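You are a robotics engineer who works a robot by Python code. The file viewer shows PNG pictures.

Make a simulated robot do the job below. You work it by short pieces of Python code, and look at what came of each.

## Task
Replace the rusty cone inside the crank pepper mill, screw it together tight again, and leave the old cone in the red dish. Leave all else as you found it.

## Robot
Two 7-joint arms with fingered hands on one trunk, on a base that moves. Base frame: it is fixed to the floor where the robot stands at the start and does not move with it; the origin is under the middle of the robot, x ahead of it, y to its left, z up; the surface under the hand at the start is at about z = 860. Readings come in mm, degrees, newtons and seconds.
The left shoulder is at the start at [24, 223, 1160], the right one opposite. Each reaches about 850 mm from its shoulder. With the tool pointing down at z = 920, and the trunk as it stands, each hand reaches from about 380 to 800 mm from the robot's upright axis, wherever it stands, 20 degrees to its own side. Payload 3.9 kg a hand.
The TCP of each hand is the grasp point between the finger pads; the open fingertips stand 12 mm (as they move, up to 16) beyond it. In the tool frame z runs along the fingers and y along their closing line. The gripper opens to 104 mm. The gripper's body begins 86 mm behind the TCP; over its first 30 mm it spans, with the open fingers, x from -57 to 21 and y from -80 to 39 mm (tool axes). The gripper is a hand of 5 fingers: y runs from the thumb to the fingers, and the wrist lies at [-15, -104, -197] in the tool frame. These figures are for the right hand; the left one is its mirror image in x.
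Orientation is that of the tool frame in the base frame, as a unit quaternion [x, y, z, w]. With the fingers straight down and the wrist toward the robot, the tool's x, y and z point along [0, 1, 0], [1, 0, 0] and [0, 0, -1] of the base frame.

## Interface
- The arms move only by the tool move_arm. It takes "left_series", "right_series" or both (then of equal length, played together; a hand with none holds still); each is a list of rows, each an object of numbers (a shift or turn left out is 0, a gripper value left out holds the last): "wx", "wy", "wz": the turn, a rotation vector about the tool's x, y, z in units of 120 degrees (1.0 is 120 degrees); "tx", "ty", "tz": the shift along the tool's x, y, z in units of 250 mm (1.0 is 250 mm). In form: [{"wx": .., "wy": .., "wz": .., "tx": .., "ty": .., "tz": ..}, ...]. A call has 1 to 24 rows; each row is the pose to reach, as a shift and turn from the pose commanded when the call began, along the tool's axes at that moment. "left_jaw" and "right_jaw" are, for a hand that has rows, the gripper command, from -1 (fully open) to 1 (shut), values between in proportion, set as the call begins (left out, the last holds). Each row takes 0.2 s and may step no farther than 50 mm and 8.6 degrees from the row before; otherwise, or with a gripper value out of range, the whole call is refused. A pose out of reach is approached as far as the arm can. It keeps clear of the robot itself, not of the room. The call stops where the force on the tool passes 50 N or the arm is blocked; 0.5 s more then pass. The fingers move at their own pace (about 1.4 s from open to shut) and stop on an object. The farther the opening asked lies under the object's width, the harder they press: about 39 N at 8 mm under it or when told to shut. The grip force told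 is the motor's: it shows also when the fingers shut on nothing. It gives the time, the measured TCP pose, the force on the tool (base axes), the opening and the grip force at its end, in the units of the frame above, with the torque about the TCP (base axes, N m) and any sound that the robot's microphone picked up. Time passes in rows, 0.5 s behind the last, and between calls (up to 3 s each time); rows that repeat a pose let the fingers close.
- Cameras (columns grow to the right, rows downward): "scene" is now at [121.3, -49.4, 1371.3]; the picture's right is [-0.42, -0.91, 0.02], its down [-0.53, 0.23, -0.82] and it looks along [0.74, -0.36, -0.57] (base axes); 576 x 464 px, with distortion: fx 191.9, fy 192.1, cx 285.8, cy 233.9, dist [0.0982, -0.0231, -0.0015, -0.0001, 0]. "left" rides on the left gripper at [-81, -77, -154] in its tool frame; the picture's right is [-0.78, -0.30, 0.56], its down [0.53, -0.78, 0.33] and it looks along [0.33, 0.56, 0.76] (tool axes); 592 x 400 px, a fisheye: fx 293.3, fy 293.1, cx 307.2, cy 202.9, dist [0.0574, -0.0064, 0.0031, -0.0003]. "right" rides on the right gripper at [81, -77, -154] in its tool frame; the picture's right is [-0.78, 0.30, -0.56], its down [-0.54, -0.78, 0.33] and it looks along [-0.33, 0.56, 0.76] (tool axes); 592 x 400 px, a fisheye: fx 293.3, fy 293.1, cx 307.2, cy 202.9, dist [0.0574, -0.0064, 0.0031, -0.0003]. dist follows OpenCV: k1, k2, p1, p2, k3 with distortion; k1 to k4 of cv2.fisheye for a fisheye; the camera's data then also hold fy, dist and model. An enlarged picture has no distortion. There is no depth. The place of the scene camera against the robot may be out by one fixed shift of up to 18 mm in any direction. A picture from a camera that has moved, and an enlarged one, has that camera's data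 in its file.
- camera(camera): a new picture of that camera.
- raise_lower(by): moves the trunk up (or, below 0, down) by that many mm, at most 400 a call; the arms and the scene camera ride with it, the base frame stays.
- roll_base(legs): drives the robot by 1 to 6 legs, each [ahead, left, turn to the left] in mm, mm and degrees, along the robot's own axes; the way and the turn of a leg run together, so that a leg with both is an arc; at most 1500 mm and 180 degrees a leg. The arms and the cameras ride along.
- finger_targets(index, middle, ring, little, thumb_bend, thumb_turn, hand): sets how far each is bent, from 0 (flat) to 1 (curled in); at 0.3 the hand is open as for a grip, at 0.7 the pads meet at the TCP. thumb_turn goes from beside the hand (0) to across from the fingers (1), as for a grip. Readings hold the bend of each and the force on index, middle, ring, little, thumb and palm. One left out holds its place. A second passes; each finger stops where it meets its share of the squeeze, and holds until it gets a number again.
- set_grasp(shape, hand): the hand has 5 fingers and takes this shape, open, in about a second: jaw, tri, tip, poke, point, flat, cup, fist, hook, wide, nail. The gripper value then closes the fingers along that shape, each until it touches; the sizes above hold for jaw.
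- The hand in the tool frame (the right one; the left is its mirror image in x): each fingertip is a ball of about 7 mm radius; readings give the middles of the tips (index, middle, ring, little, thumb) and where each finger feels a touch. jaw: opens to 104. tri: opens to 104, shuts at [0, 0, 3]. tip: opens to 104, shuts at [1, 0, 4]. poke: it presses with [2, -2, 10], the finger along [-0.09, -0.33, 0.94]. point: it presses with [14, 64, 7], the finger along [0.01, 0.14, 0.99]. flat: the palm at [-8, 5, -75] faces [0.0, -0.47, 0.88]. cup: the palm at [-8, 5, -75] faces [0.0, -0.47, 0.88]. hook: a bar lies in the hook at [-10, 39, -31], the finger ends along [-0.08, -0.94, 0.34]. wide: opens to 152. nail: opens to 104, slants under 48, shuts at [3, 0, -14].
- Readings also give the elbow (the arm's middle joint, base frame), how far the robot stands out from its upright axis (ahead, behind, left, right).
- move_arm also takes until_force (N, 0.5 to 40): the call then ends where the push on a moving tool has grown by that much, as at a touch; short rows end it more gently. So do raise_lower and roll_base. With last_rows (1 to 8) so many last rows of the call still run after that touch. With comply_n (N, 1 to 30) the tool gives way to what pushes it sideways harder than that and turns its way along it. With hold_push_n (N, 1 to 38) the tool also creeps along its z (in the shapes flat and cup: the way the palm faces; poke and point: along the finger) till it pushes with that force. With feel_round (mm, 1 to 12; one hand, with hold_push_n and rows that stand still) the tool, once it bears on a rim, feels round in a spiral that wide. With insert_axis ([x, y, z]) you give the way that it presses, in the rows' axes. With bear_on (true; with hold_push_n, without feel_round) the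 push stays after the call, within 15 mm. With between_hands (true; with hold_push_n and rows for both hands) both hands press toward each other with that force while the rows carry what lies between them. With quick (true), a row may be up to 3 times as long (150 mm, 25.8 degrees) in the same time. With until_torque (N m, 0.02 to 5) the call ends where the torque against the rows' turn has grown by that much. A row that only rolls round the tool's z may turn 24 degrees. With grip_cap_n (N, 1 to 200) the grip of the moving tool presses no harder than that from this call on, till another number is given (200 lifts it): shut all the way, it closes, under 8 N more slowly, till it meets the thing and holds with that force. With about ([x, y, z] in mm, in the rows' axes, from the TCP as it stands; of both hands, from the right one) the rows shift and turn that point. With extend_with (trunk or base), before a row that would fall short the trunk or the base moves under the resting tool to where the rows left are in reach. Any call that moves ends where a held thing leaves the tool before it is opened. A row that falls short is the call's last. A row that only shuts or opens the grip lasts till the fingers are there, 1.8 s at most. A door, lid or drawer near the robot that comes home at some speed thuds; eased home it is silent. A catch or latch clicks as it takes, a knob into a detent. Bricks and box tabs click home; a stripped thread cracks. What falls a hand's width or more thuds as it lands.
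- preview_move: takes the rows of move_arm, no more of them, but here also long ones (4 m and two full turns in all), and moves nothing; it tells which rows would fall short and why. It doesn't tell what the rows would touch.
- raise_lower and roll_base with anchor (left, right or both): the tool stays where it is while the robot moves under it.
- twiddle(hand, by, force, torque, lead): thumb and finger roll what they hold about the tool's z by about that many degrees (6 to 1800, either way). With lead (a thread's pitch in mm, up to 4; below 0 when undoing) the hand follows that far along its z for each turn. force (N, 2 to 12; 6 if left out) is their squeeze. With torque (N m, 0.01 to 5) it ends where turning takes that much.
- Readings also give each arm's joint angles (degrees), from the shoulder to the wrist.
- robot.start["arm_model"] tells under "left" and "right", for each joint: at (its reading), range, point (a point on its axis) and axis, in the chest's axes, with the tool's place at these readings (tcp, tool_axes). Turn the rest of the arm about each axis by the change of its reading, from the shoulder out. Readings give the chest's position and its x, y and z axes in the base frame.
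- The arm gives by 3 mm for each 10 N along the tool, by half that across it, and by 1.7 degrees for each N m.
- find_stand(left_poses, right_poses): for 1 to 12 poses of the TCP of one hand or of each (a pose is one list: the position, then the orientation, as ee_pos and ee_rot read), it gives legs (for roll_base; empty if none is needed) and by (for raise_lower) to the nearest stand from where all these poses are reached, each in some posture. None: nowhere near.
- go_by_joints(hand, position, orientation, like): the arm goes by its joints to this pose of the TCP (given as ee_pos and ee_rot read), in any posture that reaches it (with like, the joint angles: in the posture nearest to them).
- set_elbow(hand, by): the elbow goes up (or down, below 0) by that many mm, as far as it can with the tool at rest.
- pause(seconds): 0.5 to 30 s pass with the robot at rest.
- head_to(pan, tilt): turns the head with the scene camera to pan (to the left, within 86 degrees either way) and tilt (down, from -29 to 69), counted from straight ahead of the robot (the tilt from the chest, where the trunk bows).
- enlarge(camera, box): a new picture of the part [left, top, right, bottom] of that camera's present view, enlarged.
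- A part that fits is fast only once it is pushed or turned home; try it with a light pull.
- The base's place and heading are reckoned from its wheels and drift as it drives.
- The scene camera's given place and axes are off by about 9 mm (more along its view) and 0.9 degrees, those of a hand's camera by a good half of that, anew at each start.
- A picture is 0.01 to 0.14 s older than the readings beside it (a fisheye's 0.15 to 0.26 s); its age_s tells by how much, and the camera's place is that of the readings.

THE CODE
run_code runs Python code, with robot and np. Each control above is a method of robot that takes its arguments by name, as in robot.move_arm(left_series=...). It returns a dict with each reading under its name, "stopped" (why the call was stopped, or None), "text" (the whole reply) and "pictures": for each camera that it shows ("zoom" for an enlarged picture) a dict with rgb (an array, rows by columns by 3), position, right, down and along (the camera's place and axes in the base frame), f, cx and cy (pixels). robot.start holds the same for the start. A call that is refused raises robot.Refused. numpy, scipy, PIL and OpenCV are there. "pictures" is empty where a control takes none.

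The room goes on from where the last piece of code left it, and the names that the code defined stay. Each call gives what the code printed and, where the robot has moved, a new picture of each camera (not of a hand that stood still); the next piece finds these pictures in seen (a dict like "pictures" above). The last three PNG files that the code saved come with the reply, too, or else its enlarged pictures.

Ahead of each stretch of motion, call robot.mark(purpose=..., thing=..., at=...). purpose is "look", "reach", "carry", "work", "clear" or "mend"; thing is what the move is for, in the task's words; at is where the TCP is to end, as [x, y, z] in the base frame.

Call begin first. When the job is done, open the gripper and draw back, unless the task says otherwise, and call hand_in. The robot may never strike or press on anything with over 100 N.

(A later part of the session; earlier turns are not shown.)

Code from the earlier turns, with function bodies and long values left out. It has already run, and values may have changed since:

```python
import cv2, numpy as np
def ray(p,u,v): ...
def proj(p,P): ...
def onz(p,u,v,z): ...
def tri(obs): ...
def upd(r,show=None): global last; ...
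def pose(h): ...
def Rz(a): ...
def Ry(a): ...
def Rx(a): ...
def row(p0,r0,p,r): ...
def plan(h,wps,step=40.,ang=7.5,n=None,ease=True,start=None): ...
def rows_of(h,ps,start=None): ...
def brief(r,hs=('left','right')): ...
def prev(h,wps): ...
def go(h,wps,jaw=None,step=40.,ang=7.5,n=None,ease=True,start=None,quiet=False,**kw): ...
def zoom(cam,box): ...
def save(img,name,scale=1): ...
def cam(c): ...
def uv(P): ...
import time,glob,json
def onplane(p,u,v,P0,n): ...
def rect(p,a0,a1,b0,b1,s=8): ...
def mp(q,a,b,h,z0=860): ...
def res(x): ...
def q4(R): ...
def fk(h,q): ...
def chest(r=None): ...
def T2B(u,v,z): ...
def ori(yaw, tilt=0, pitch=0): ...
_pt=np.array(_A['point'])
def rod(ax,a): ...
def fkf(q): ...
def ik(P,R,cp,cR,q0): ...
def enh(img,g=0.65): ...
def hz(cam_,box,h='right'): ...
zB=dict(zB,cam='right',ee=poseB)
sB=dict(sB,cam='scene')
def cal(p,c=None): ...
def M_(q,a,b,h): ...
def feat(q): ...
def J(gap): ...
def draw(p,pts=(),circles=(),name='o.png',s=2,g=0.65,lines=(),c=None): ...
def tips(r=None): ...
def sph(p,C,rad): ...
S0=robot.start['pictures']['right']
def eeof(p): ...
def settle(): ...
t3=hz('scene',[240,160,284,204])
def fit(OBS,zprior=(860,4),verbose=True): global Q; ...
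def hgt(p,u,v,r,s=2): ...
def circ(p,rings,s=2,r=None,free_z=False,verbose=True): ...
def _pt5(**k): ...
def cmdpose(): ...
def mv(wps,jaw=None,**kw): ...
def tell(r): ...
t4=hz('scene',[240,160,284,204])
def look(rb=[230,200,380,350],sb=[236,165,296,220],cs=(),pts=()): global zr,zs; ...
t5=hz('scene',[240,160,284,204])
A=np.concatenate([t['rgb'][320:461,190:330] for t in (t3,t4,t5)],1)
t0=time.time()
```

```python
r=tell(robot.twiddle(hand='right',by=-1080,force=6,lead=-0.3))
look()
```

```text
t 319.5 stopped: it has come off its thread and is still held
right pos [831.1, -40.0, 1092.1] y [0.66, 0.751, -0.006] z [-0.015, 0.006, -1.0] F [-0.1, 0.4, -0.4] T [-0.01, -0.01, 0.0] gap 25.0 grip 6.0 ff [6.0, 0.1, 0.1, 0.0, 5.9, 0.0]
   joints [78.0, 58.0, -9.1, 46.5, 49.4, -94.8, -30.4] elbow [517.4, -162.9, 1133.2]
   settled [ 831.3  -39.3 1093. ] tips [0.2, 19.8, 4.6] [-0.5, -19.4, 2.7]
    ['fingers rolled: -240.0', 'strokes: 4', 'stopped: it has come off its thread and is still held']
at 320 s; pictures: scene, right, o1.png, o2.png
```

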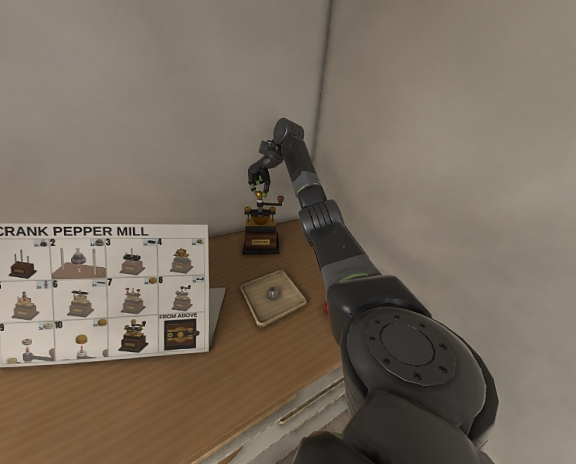

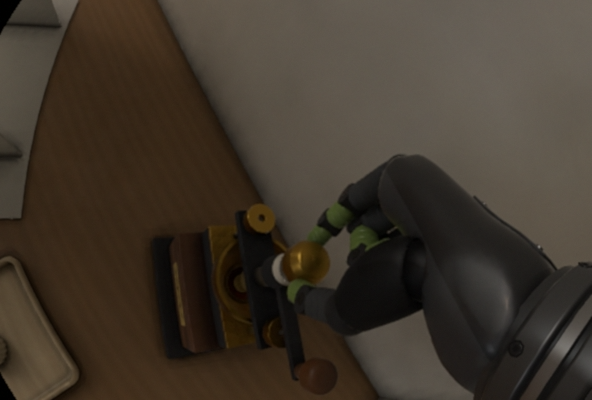

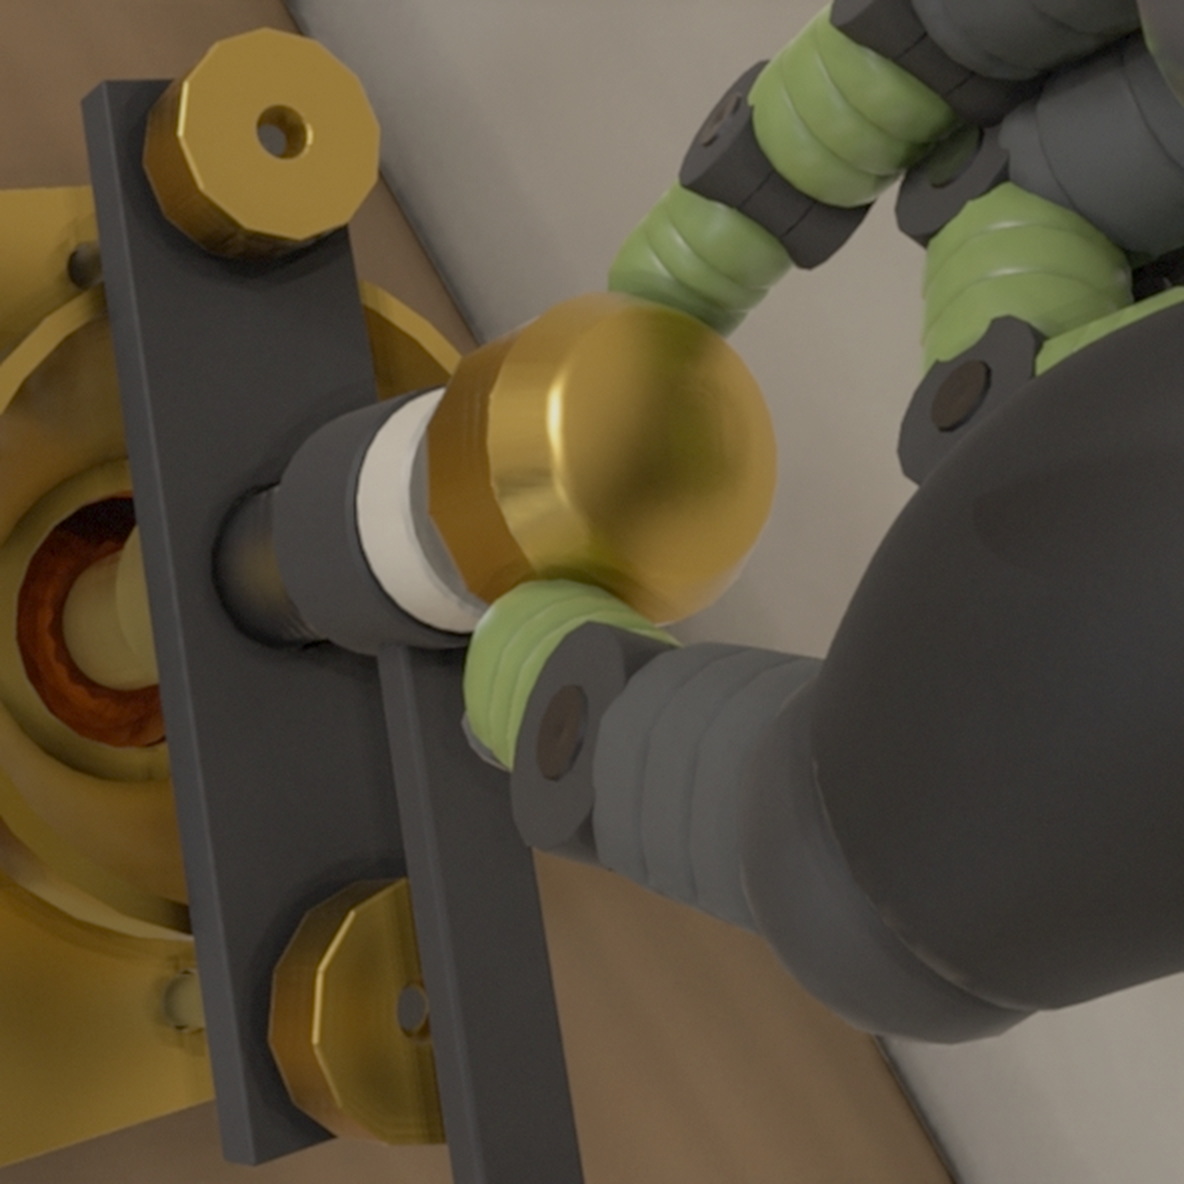

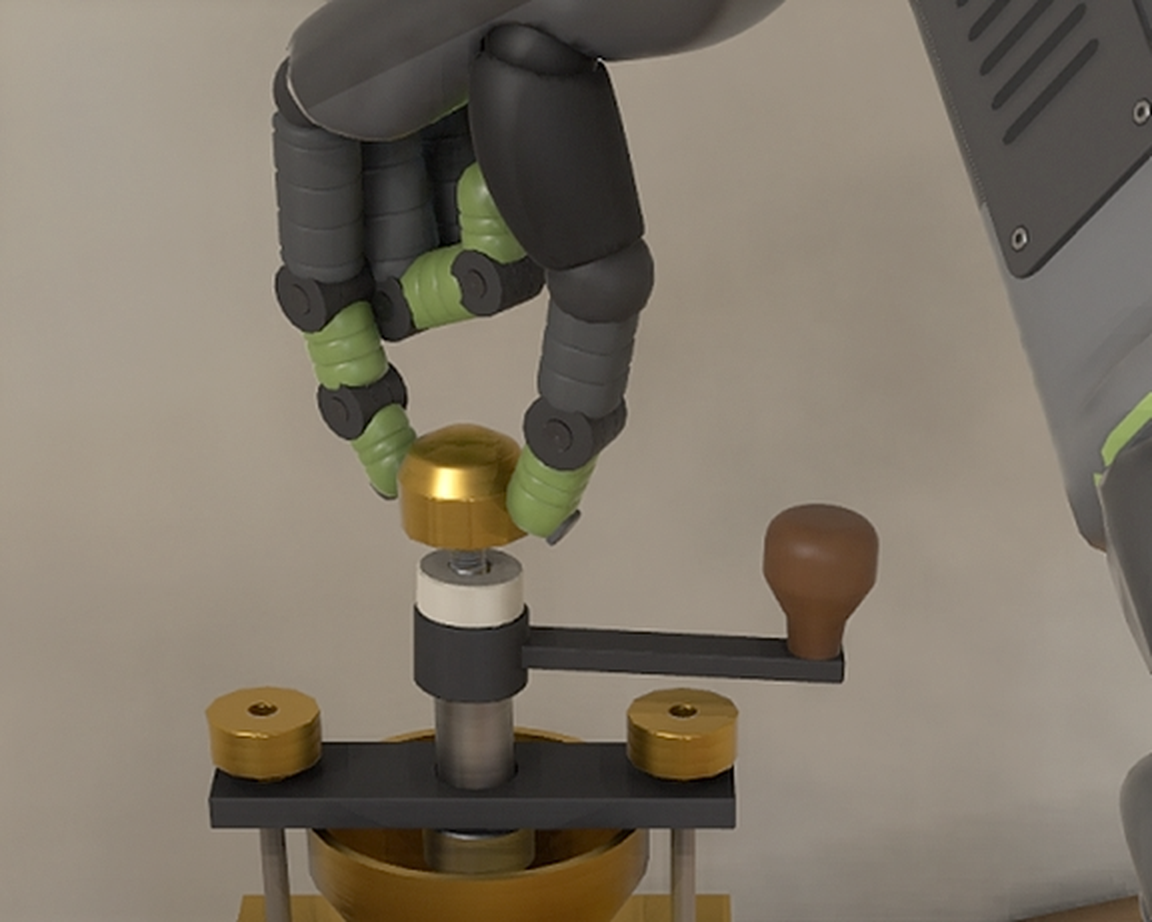

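```python
REC={}
zcap=zr
print('cap bottom',hgt(zs,470,550,14.5),'spacer top front',hgt(zs,470,586,11.8),'TCP',pose('right')[0])
REC['cap_off']=dict(P=pose('right'),z=zr,s=zs)
sw=hz('scene',[200,195,360,345]);save(enh(sw['rgb'],0.8),'o1.png',2)
for p in ([705,-335,875],[635,-345,875],[850,-215,875],[690,5,875],[615,-235,878]):
    print(p,prev('right',[(p,ori(5))]).split('\n')[0])
```

```text
cap bottom (np.float64(1079.9), -1.7) spacer top front (np.float64(1070.2), -1.3) TCP [ 831.3  -39.3 1093. ]
[705, -335, 875] every row is in reach
[635, -345, 875] every row is in reach
[850, -215, 875] every row is in reach
[690, 5, 875] every row is in reach
[615, -235, 878] every row is in reach
at 320 s; pictures: scene, o1.png
```

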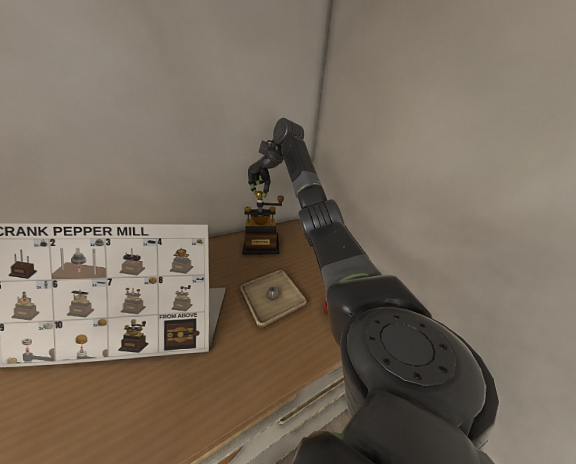

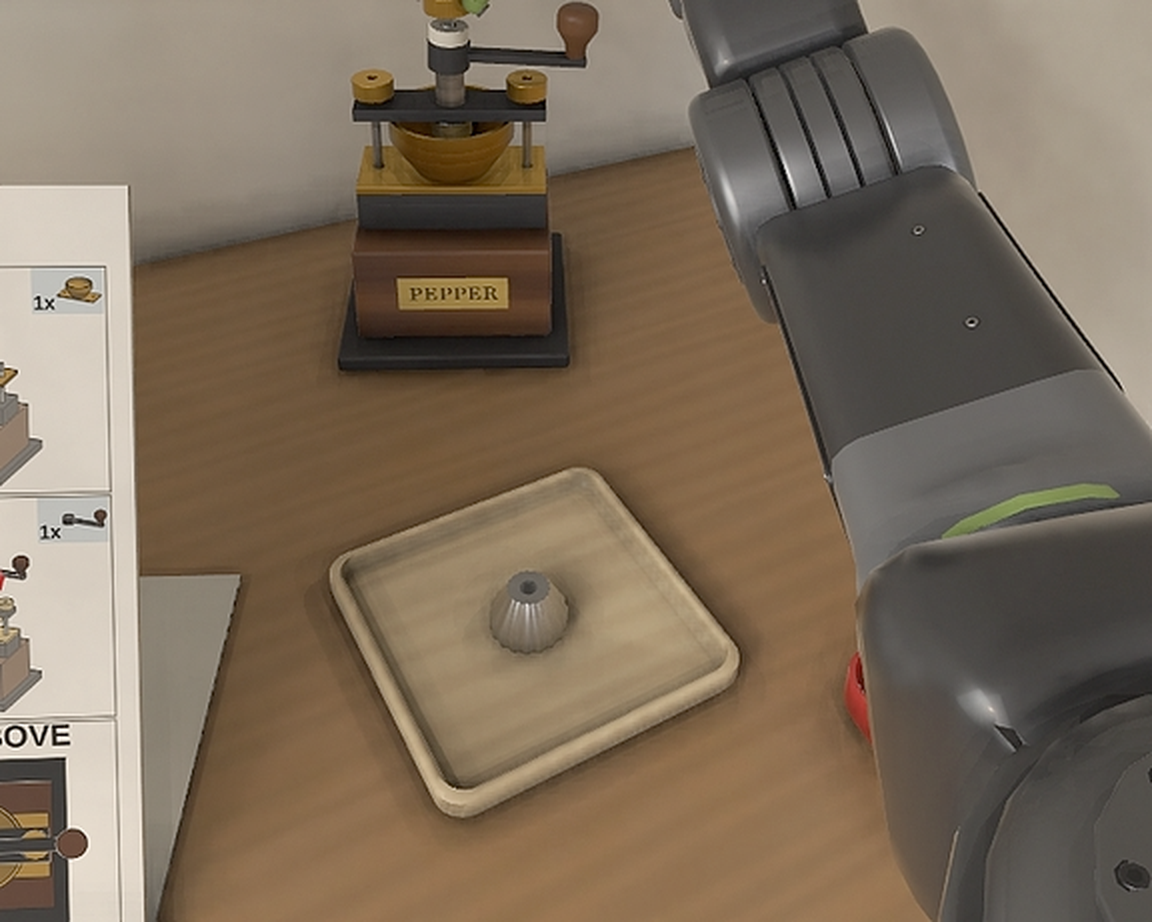

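```python
def at(p,u,v,z,s=2): return onz(cal(p),(u+.5)/s-.5,(v+.5)/s-.5,z)
for n,(u,v,z) in dict(trayBL=(326,565,876),trayBR=(590,462,876),trayFR=(745,660,876),trayFL=(452,812,876),cone=(528,587,890),cardfoot=(241,575,862),dish=(848,690,880)).items(): print(n,at(sw,u,v,z))
w1=at(sB,1028,372,862);w2=at(sB,1150,468,862);print('wall',w1,w2,uv(w1),uv(w2))
zBw=dict(zB); 
zw=hz('right',[0,0,592,400]) if False else None
R1=dict(S0,cam='right')
for u,v in((342,78),(341,200),(339,330)): P=onz(cal(R1),u,v,862);print(P,uv(P))
for u,v in((192,238),(285,255),(279,331),(180,324)): P=onz(cal(R1),u,v,882);print('dish',P)
```

```text
trayBL [590.3  49.7 876. ]
trayBR [645.2 -99.3 876. ]
trayFR [ 498.7 -150.3  876. ]
trayFL [443.5  -4.1 876. ]
cone [547.8 -50.5 890. ]
cardfoot [603.   94.9 862. ]
dish [ 471.6 -192.8  880. ]
wall [1042.9 -303.9  862. ] [ 948.7 -333.8  862. ] [ 908. -595.  862.] [ 810. -597.  862.]
[1057.  -292.7  862. ] [ 925. -589.  862.]
[ 700.1 -394.6  862. ] [ 554. -582.  862.]
[ 463.7 -468.2  862. ] [ 307. -583.  862.]
dish [ 476.9 -183.2  882. ]
dish [ 527.1 -316.6  882. ]
dish [ 418.4 -350.2  882. ]
dish [ 370.8 -219.7  882. ]
at 320 s; pictures: none, as the robot has not moved
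```

```python
robot.mark(purpose='carry',thing='cap nut of the pepper mill',at=[720,-300,875])
P,R=cmdpose()
r=mv([(P+[0,0,28],R),([770,-150,1120],ori(30)),([722,-290,990],ori(10)),([720,-300,888],ori(10))],step=38)
look(sb=[270,200,350,280])
```

```text
t 323.6 stopped: stopped in row 13 (right hand): the arm was blocked (upper arm on something outside); the commanded pose is now the measured one
right pos [721.4, -301.9, 904.4] y [0.985, 0.175, 0.008] z [0.009, -0.008, -1.0] F [0.5, -0.3, -0.5] T [-0.03, -0.01, 0.01] gap 27.0 grip 39.4 ff [30.6, 0.1, 0.0, 0.0, 30.6, 0.0]
   joints [0.0, 43.0, 68.8, 89.2, 33.6, -91.5, -17.0] elbow [368.1, -277.8, 935.0]
   settled [ 720.9 -301.9  903.7] elbow uv [ 271. -373.  935.] tips [-1.2, 23.8, 3.2] [-0.2, -12.0, 1.4]
    ["right joints allow a turn about the tool's z of: [160.0, -80.0]", 'the right forearm leant on something, up to 47 N', 'hardest press of base, trunk or arm so far: 55 N', 'stops so far: 1', 'stopped in row 13 (right hand): the arm was blocked (upper arm on something outside); the commanded pose is now the measured one']
at 324 s; hardest press of base, trunk or arm so far: 55 N; pictures: scene, right, o1.png, o2.png
```

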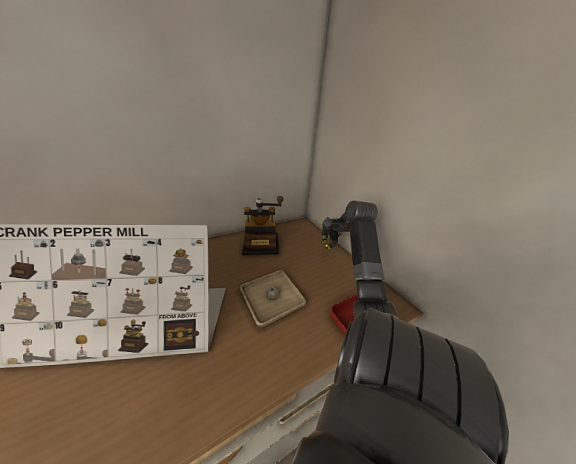

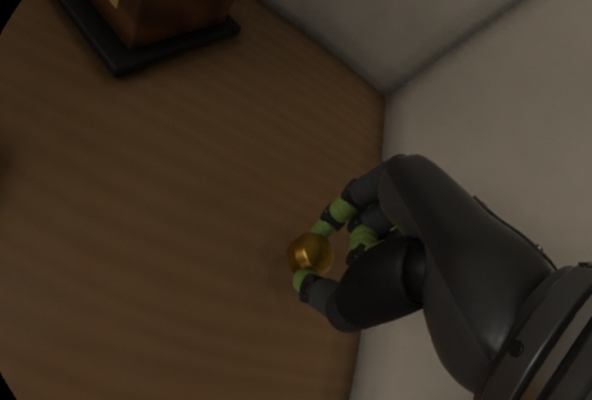

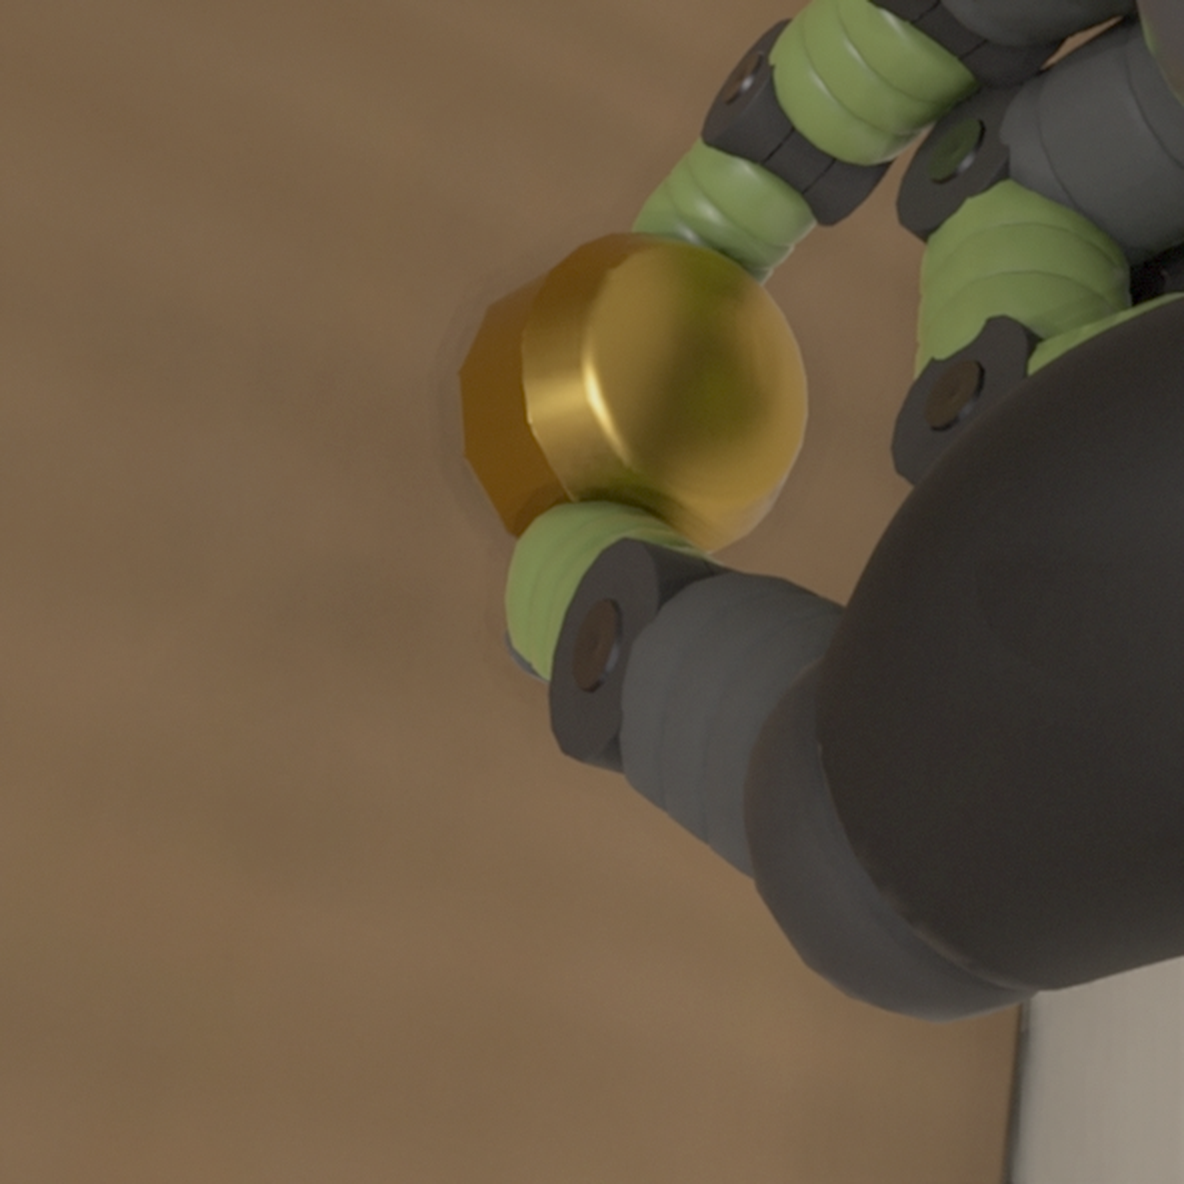

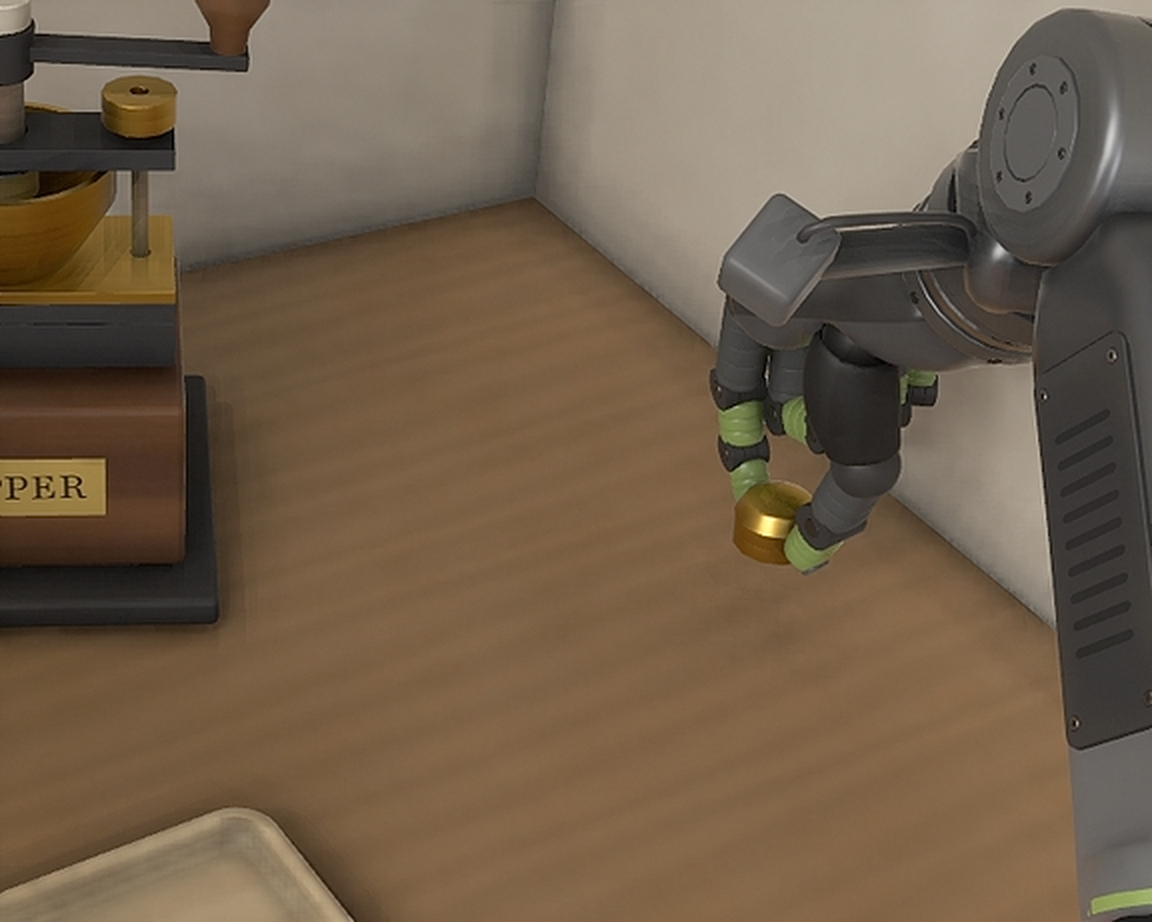

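```python
def elbow_circle(P=None,R=None):
    if P is None: P,R=pose('right')
    cp,cR=chest();Sh=cR.apply(_pt[1])+cp;Wr=np.array(P,float)+R.apply([-15,-104,-197])
    d=Wr-Sh;L=np.linalg.norm(d);d/=L;l1,l2=328.3,303.2
    a_=(l1**2-l2**2+L**2)/(2*L);rad=np.sqrt(max(l1**2-a_**2,0))
    up=np.array([0,0,1.])-d*d[2];up/=np.linalg.norm(up);rt=np.cross(d,up)
    return {s:uv(Sh+a_*d+rad*(np.sin(np.radians(s))*up+np.cos(np.radians(s))*rt)).tolist() for s in (-60,-30,-15,0,15,30,45,60)}
print(elbow_circle())
print(elbow_circle([720,-300,875],ori(10)))
print(elbow_circle([655,-315,875],ori(10)))
print(r['text'])
```

```text
{-60: [247.0, -407.0, 951.0], -30: [202.0, -468.0, 1026.0], -15: [192.0, -487.0, 1075.0], 0: [192.0, -497.0, 1128.0], 15: [202.0, -496.0, 1181.0], 30: [221.0, -486.0, 1230.0], 45: [247.0, -466.0, 1272.0], 60: [279.0, -437.0, 1304.0]}
{-60: [242.0, -399.0, 941.0], -30: [201.0, -462.0, 1013.0], -15: [193.0, -483.0, 1061.0], 0: [195.0, -494.0, 1113.0], 15: [207.0, -496.0, 1165.0], 30: [227.0, -487.0, 1213.0], 45: [255.0, -469.0, 1254.0], 60: [288.0, -443.0, 1285.0]}
{-60: [189.0, -392.0, 919.0], -30: [137.0, -459.0, 1001.0], -15: [127.0, -483.0, 1054.0], 0: [129.0, -497.0, 1112.0], 15: [142.0, -501.0, 1170.0], 30: [167.0, -494.0, 1224.0], 45: [201.0, -478.0, 1270.0], 60: [241.0, -452.0, 1306.0]}
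time: 323.6
left_ee_pos: [282.8, 425.0, 1050.8]
left_ee_rot: [0.578, 0.816, -0.001, 0.0]
left_ft_force: [0.2, 0.4, -0.1]
left_wrist_torque: [0.01, -0.05, -0.01]
left_finger_gap: 103.7
left_grasp_force: 0.0
left_shape: jaw
left_bend: [0.3, 0.3, 0.3, 0.3, 0.3, 0.97]
left_finger forces: [0.0, 0.0, 0.0, 0.1, 0.0, 0.1]
left_fingertips: [[-7.0, 57.3, 3.0], [11.2, 58.1, 3.5], [27.0, 60.4, -0.9], [43.6, 57.1, -19.8], [0.5, -59.4, 1.8]]
left_joint angles: [82.2, 32.2, -59.9, 106.6, 64.5, -86.7, 36.8]
left_elbow: [-83.0, 491.1, 1117.9]
right_ee_pos: [721.4, -301.9, 904.4]
right_ee_rot: [0.642, 0.766, 0.0, 0.006]
right_ft_force: [0.5, -0.3, -0.5]
right_wrist_torque: [-0.03, -0.01, 0.01]
right_finger_gap: 27.0
right_grasp_force: 39.4
right_shape: tip
right_bend: [0.57, 1.0, 1.0, 1.0, 0.63, 1.0]
right_finger forces: [30.6, 0.1, 0.0, 0.0, 30.6, 0.0]
right_fingertips: [[-1.2, 23.8, 3.2], [-7.7, -3.1, -58.4], [-24.6, -4.1, -65.1], [-37.2, -4.8, -69.6], [-0.2, -12.0, 1.4]]
right_touch: [[0.3, 20.8, 2.5], -, -, -, [-0.4, -8.2, 1.1]]
right_joint angles: [0.0, 43.0, 68.8, 89.2, 33.6, -91.5, -17.0]
right_elbow: [368.1, -277.8, 935.0]
right joints allow a turn about the tool's z of: [160.0, -80.0]
the right forearm leant on something, up to 47 N
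trunk travel left (down, up): [-277.0, 115.0]
robot x, y, heading: [11.0, 9.5, 49.4]
stands out: [576.0, 381.0, 455.0, 804.0]
chest position: [-0.5, -6.1, 1161.6]
chest axes: [[0.6496, 0.7587, -0.0487], [-0.7595, 0.6505, 0.002], [0.0332, 0.0357, 0.9988]]
head pan, tilt: [-60.1, 32.0]
hardest press of base, trunk or arm so far: 55 N
stops so far: 1
stopped in row 13 (right hand): the arm was blocked (upper arm on something outside); the commanded pose is now the measured one
at 324 s; hardest press of base, trunk or arm so far: 55 N; pictures: none, as the robot has not moved
```

```python
robot.mark(purpose='mend',thing='right elbow, off the table and the red dish',at=[721,-302,904])
HIST=[('carry cap',[78.0,58.0,-9.1,46.5,49.4,-94.8,-30.4],[0.0,43.0,68.8,89.2,33.6,-91.5,-17.0])]
r=tell(robot.set_elbow(hand='right',by=105));print(uv(np.array(r['right_elbow'])))
sw2=hz('scene',[230,200,430,360]);save(enh(sw2['rgb'],0.8),'o1.png',2)
```

```text
t 325.9 stopped: None
right pos [721.4, -299.3, 903.2] y [0.985, 0.175, 0.008] z [0.009, -0.008, -1.0] F [-1.2, -1.0, 0.3] T [-0.01, 0.03, 0.02] gap 27.4 grip 38.7 ff [30.8, 0.0, 0.0, 0.0, 30.5, 0.0]
   joints [66.0, 32.1, 90.1, 89.1, -30.0, -93.6, -73.5] elbow [491.9, -61.0, 1036.9]
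   settled [ 722.5 -299.7  904.7] tips [-1.2, 23.8, 3.2] [-0.4, -12.9, 0.8]
    ['the right forearm leant on something, up to 44 N', 'hardest press of base, trunk or arm so far: 55 N', 'stops so far: 1']
[ 453. -202. 1037.]
at 326 s; hardest press of base, trunk or arm so far: 55 N; pictures: scene, o1.png
```

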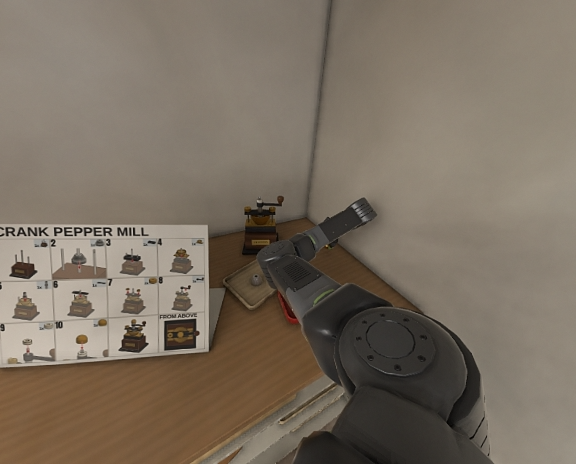

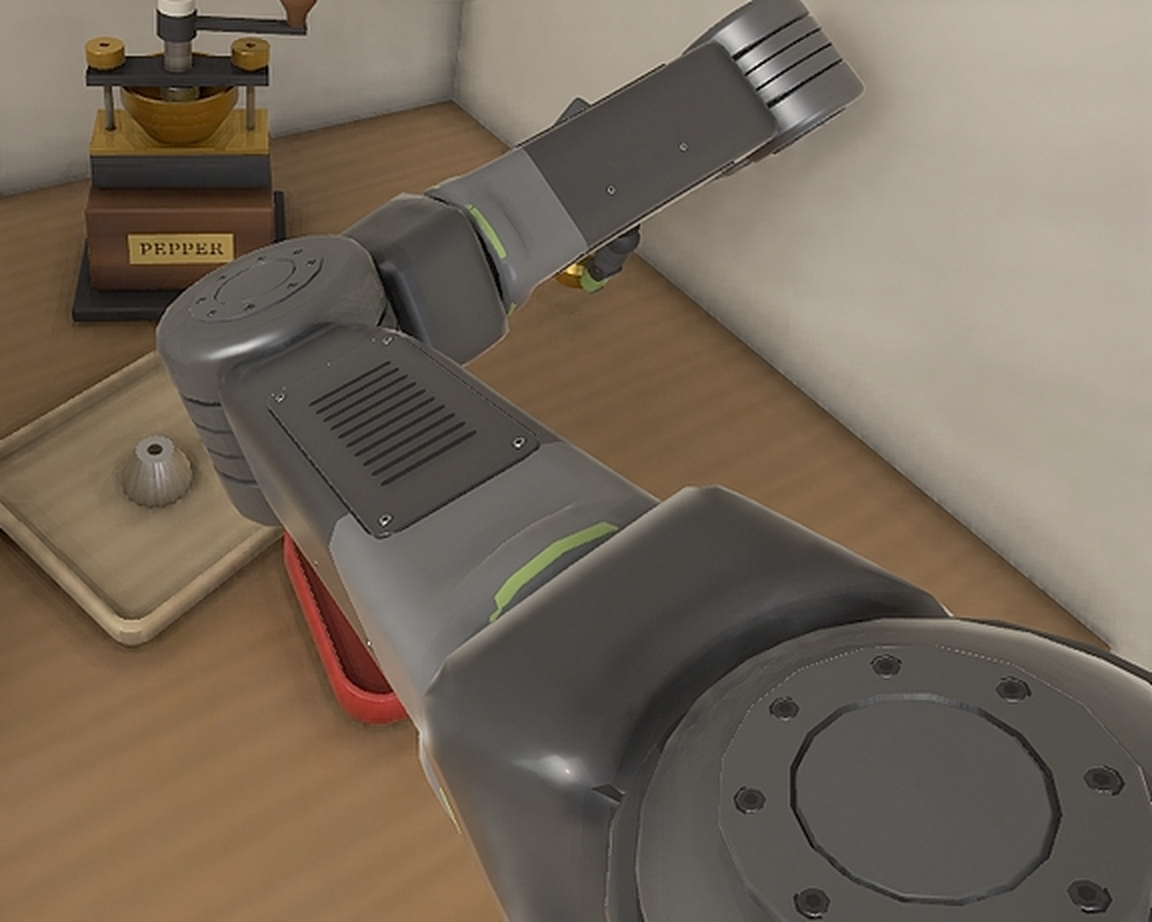

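```python
robot.mark(purpose='carry',thing='cap nut of the pepper mill',at=[720,-298,873])
r=mv([([720,-298,866],ori(10))],step=5,ease=False,until_force=2.5,grip_cap_n=8)
look(sb=[300,215,360,275])
```

```text
t 328.2 stopped: stopped in row 8 (right hand): the force on the tool changed by as much as was asked; the commanded pose now lies on the row's line, as far along as the tool got
right pos [718.4, -297.5, 871.6] y [0.985, 0.173, -0.003] z [-0.003, -0.0, -1.0] F [0.0, 0.5, -0.3] T [0.0, -0.02, -0.01] gap 24.6 grip 8.2 ff [8.5, 0.1, 0.0, 0.1, 8.3, 0.1]
   joints [64.0, 30.9, 94.1, 87.9, -28.7, -90.6, -74.7] elbow [488.9, -60.2, 1027.7]
   settled [ 720.6 -298.4  872.9] elbow uv [ 450. -201. 1028.] tips [0.0, 18.1, 3.2] [0.0, -21.5, 3.0]
    ["right joints allow a turn about the tool's z of: [160.0, -90.0]", 'hardest press of base, trunk or arm so far: 55 N', 'stops so far: 1', "stopped in row 8 (right hand): the force on the tool changed by as much as was asked; the commanded pose now lies on the row's line, as far along as the tool got"]
at 328 s; hardest press of base, trunk or arm so far: 55 N; pictures: scene, right, o1.png, o2.png
```

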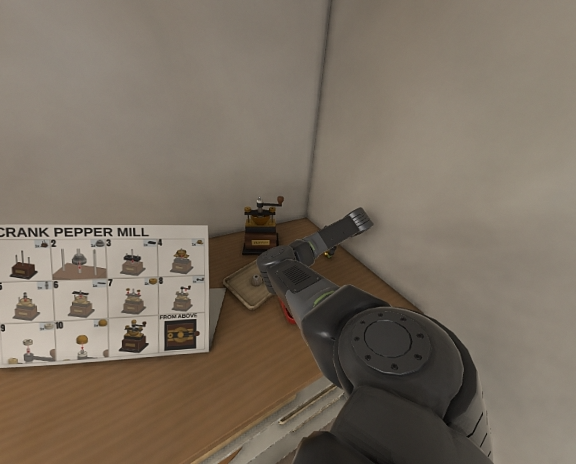

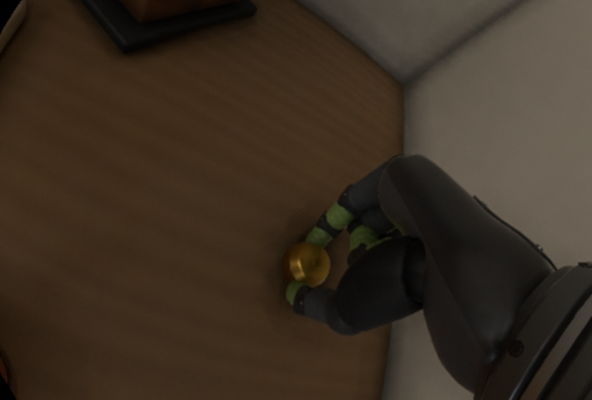

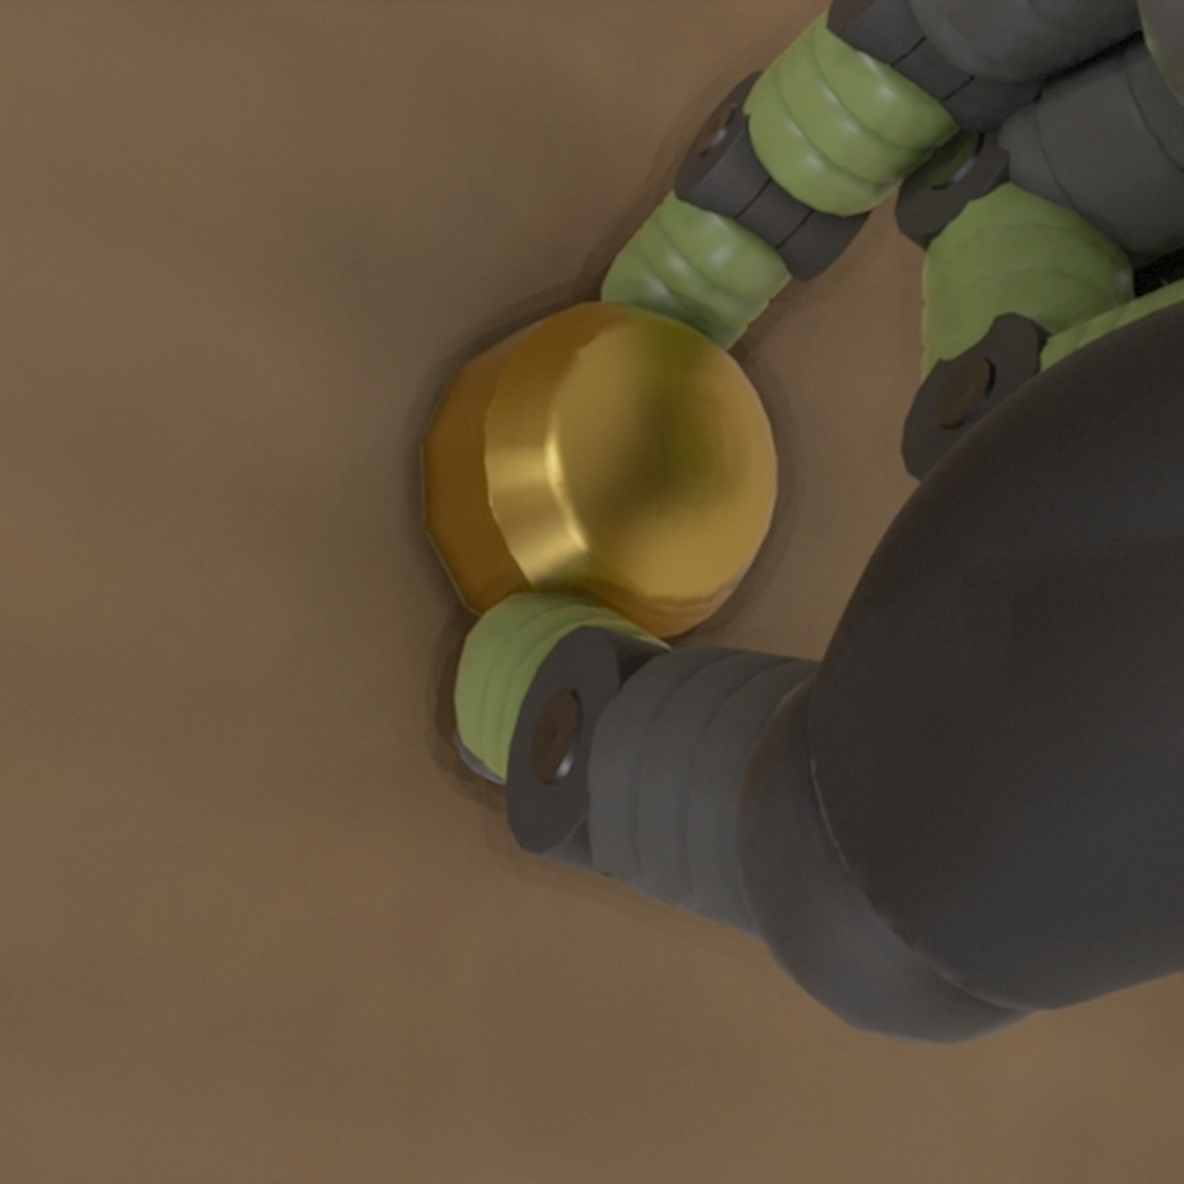

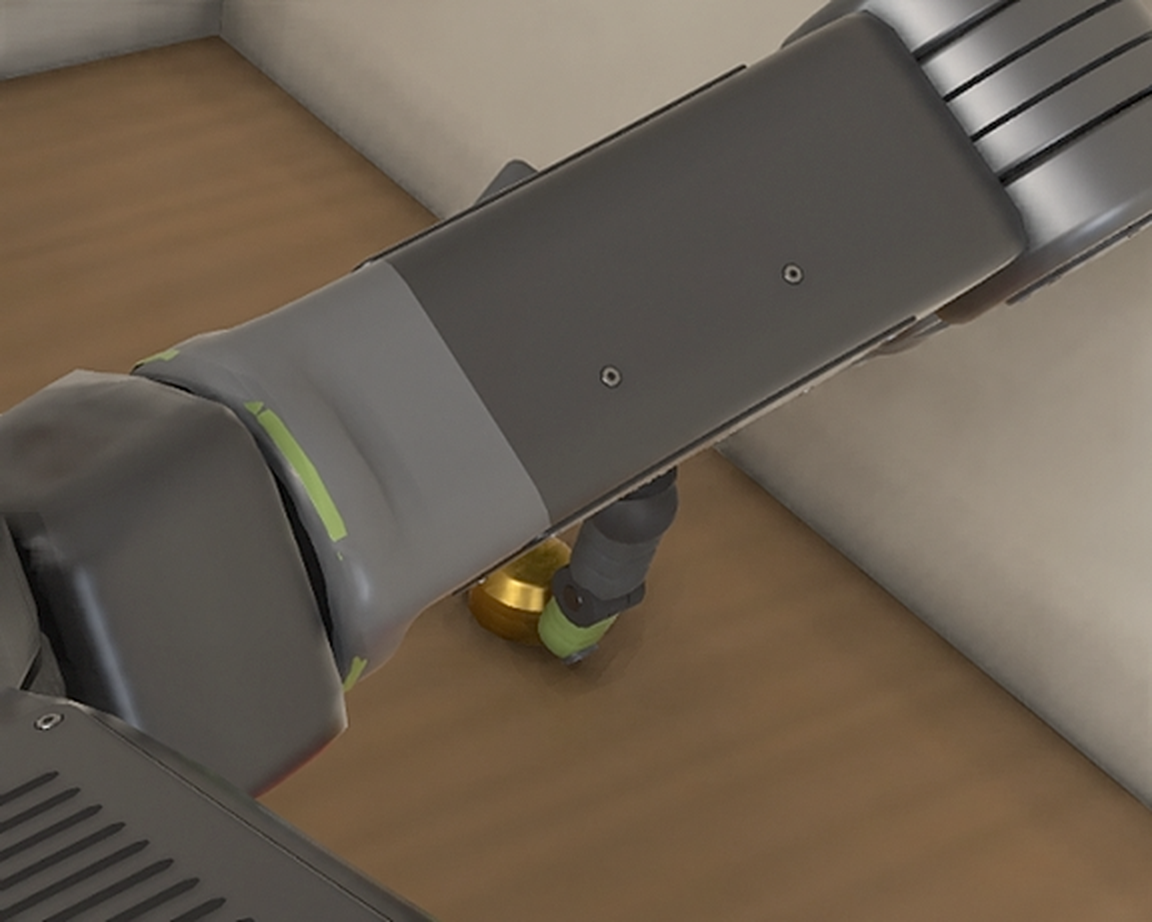

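```python
REC['cap_tab']=dict(P=pose('right'),z=zr,cmd=cmdpose())
robot.mark(purpose='clear',thing='cap nut of the pepper mill',at=[720,-298,988])
P,R=cmdpose()
r=mv([(P,R)],jaw=J(42))
REC['cap_open']=dict(P=pose('right'),z=hz('right',[230,200,380,350]))
r=tell(robot.raise_lower(by=112));print(r['chest position'],r['chest axes'],r['trunk travel left (down, up)'])
```

```text
t 329.9 stopped: None
right pos [718.3, -297.4, 871.8] y [0.985, 0.173, -0.003] z [-0.003, -0.0, -1.0] F [0.1, 0.5, -0.5] T [-0.02, 0.02, -0.04] gap 42.1 grip 0.0 ff [0.0, 0.0, 0.1, 0.0, 0.0, 0.0]
   joints [64.0, 30.9, 94.2, 87.9, -28.6, -90.6, -74.7] elbow [488.9, -60.2, 1027.7]
   settled [ 720.6 -298.3  873.1] elbow uv [ 450. -201. 1028.] tips [-0.1, 28.7, 3.5] [-1.1, -28.8, 2.2]
    ["right joints allow a turn about the tool's z of: [160.0, -90.0]", 'hardest press of base, trunk or arm so far: 55 N', 'stops so far: 1']
t 331.9 stopped: None
right pos [719.3, -298.6, 983.7] y [0.985, 0.173, -0.003] z [-0.003, -0.0, -1.0] F [0.6, 0.1, -1.5] T [0.0, -0.01, 0.03] gap 42.1 grip 0.0 ff [0.0, 0.1, 0.0, 0.0, 0.1, 0.0]
   joints [39.3, 30.6, 82.6, 86.7, -7.3, -95.4, -53.5] elbow [440.1, -117.8, 1067.3]
   settled [ 719.8 -298.3  983.2] tips [-0.1, 28.7, 3.5] [-1.1, -28.8, 2.2]
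    ['hardest press of base, trunk or arm so far: 55 N', 'stops so far: 1']
[-7.7, -14.5, 1274.9] [[0.6503, 0.7597, -0.0012], [-0.7597, 0.6503, 0.0018], [0.0021, -0.0003, 1.0]] [-389.0, 2.0]
at 332 s; hardest press of base, trunk or arm so far: 55 N; pictures: scene, right, left, 199_zoom.png
```

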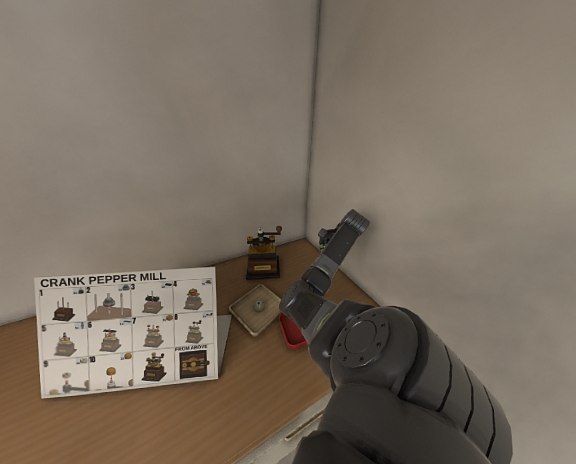

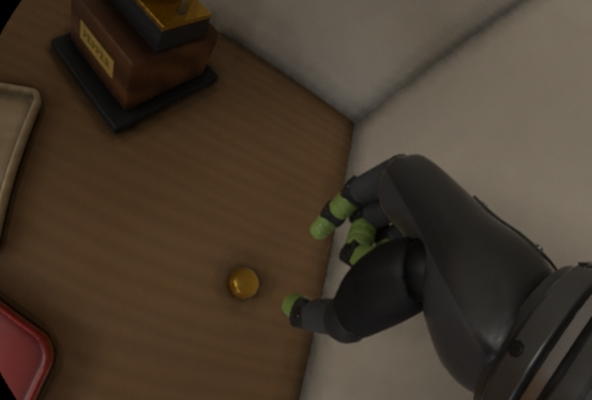

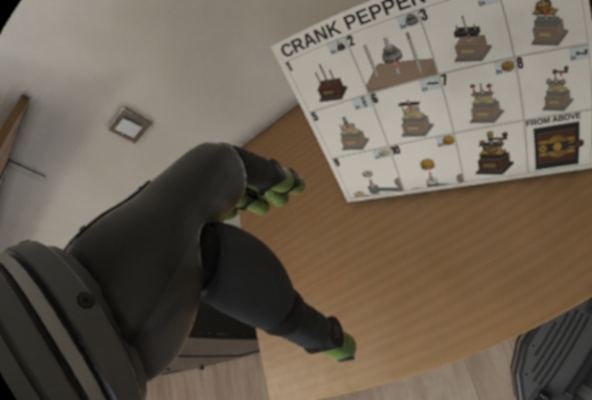

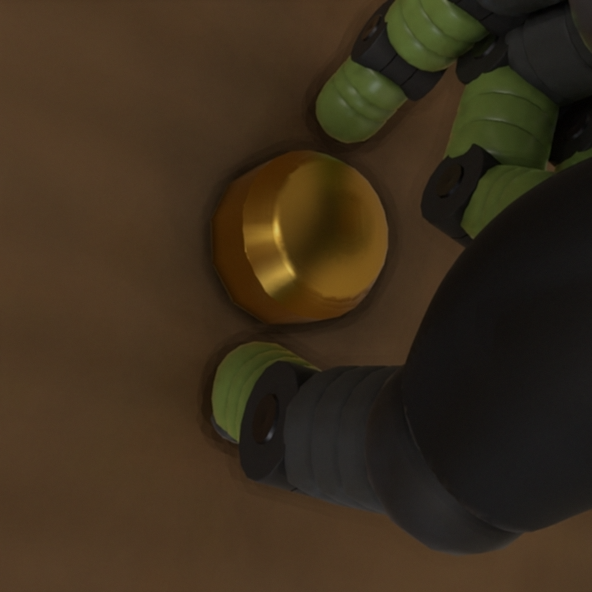

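```python
pw=dict(seen['right'],cam='right')
print('dish corner',onz(cal(pw),52,352,882),'tray corner',onz(cal(pw),42,90,876),'cap',onz(cal(pw),243,283,873))
MX,MY=831.2,-38.6
robot.mark(purpose='reach',thing='white spacer of the pepper mill',at=[MX,MY,1071])
r=mv([([750,-230,1090],ori(14)),([800,-120,1125],ori(20)),([MX,MY,1115],ori(20)),([MX,MY,1092],ori(20))],jaw=J(38),step=36)
look(sb=[236,205,296,260])
```

```text
dish corner [ 568.7 -200.7  882. ] tray corner [718.8 -15.8 876. ] cap [ 717.4 -296.1  873. ]
t 334.9 stopped: None
right pos [829.8, -39.2, 1094.8] y [0.939, 0.344, -0.001] z [-0.002, 0.001, -1.0] F [-0.4, -0.3, -0.8] T [0.0, 0.01, -0.03] gap 39.8 grip 0.1 ff [0.1, 0.1, 0.0, 0.1, 0.1, 0.0]
   joints [62.7, 25.2, 47.7, 65.7, -16.6, -89.0, -30.6] elbow [471.3, -27.9, 1151.9]
   settled [ 831.   -38.7 1093.7] elbow uv [ 443. -164. 1152.] tips [0.0, 26.4, 3.9] [-0.1, -27.0, 2.8]
    ["right joints allow a turn about the tool's z of: [90.0, -50.0]", 'hardest press of base, trunk or arm so far: 55 N', 'stops so far: 1']
at 335 s; hardest press of base, trunk or arm so far: 55 N; pictures: scene, right, o1.png, o2.png
```

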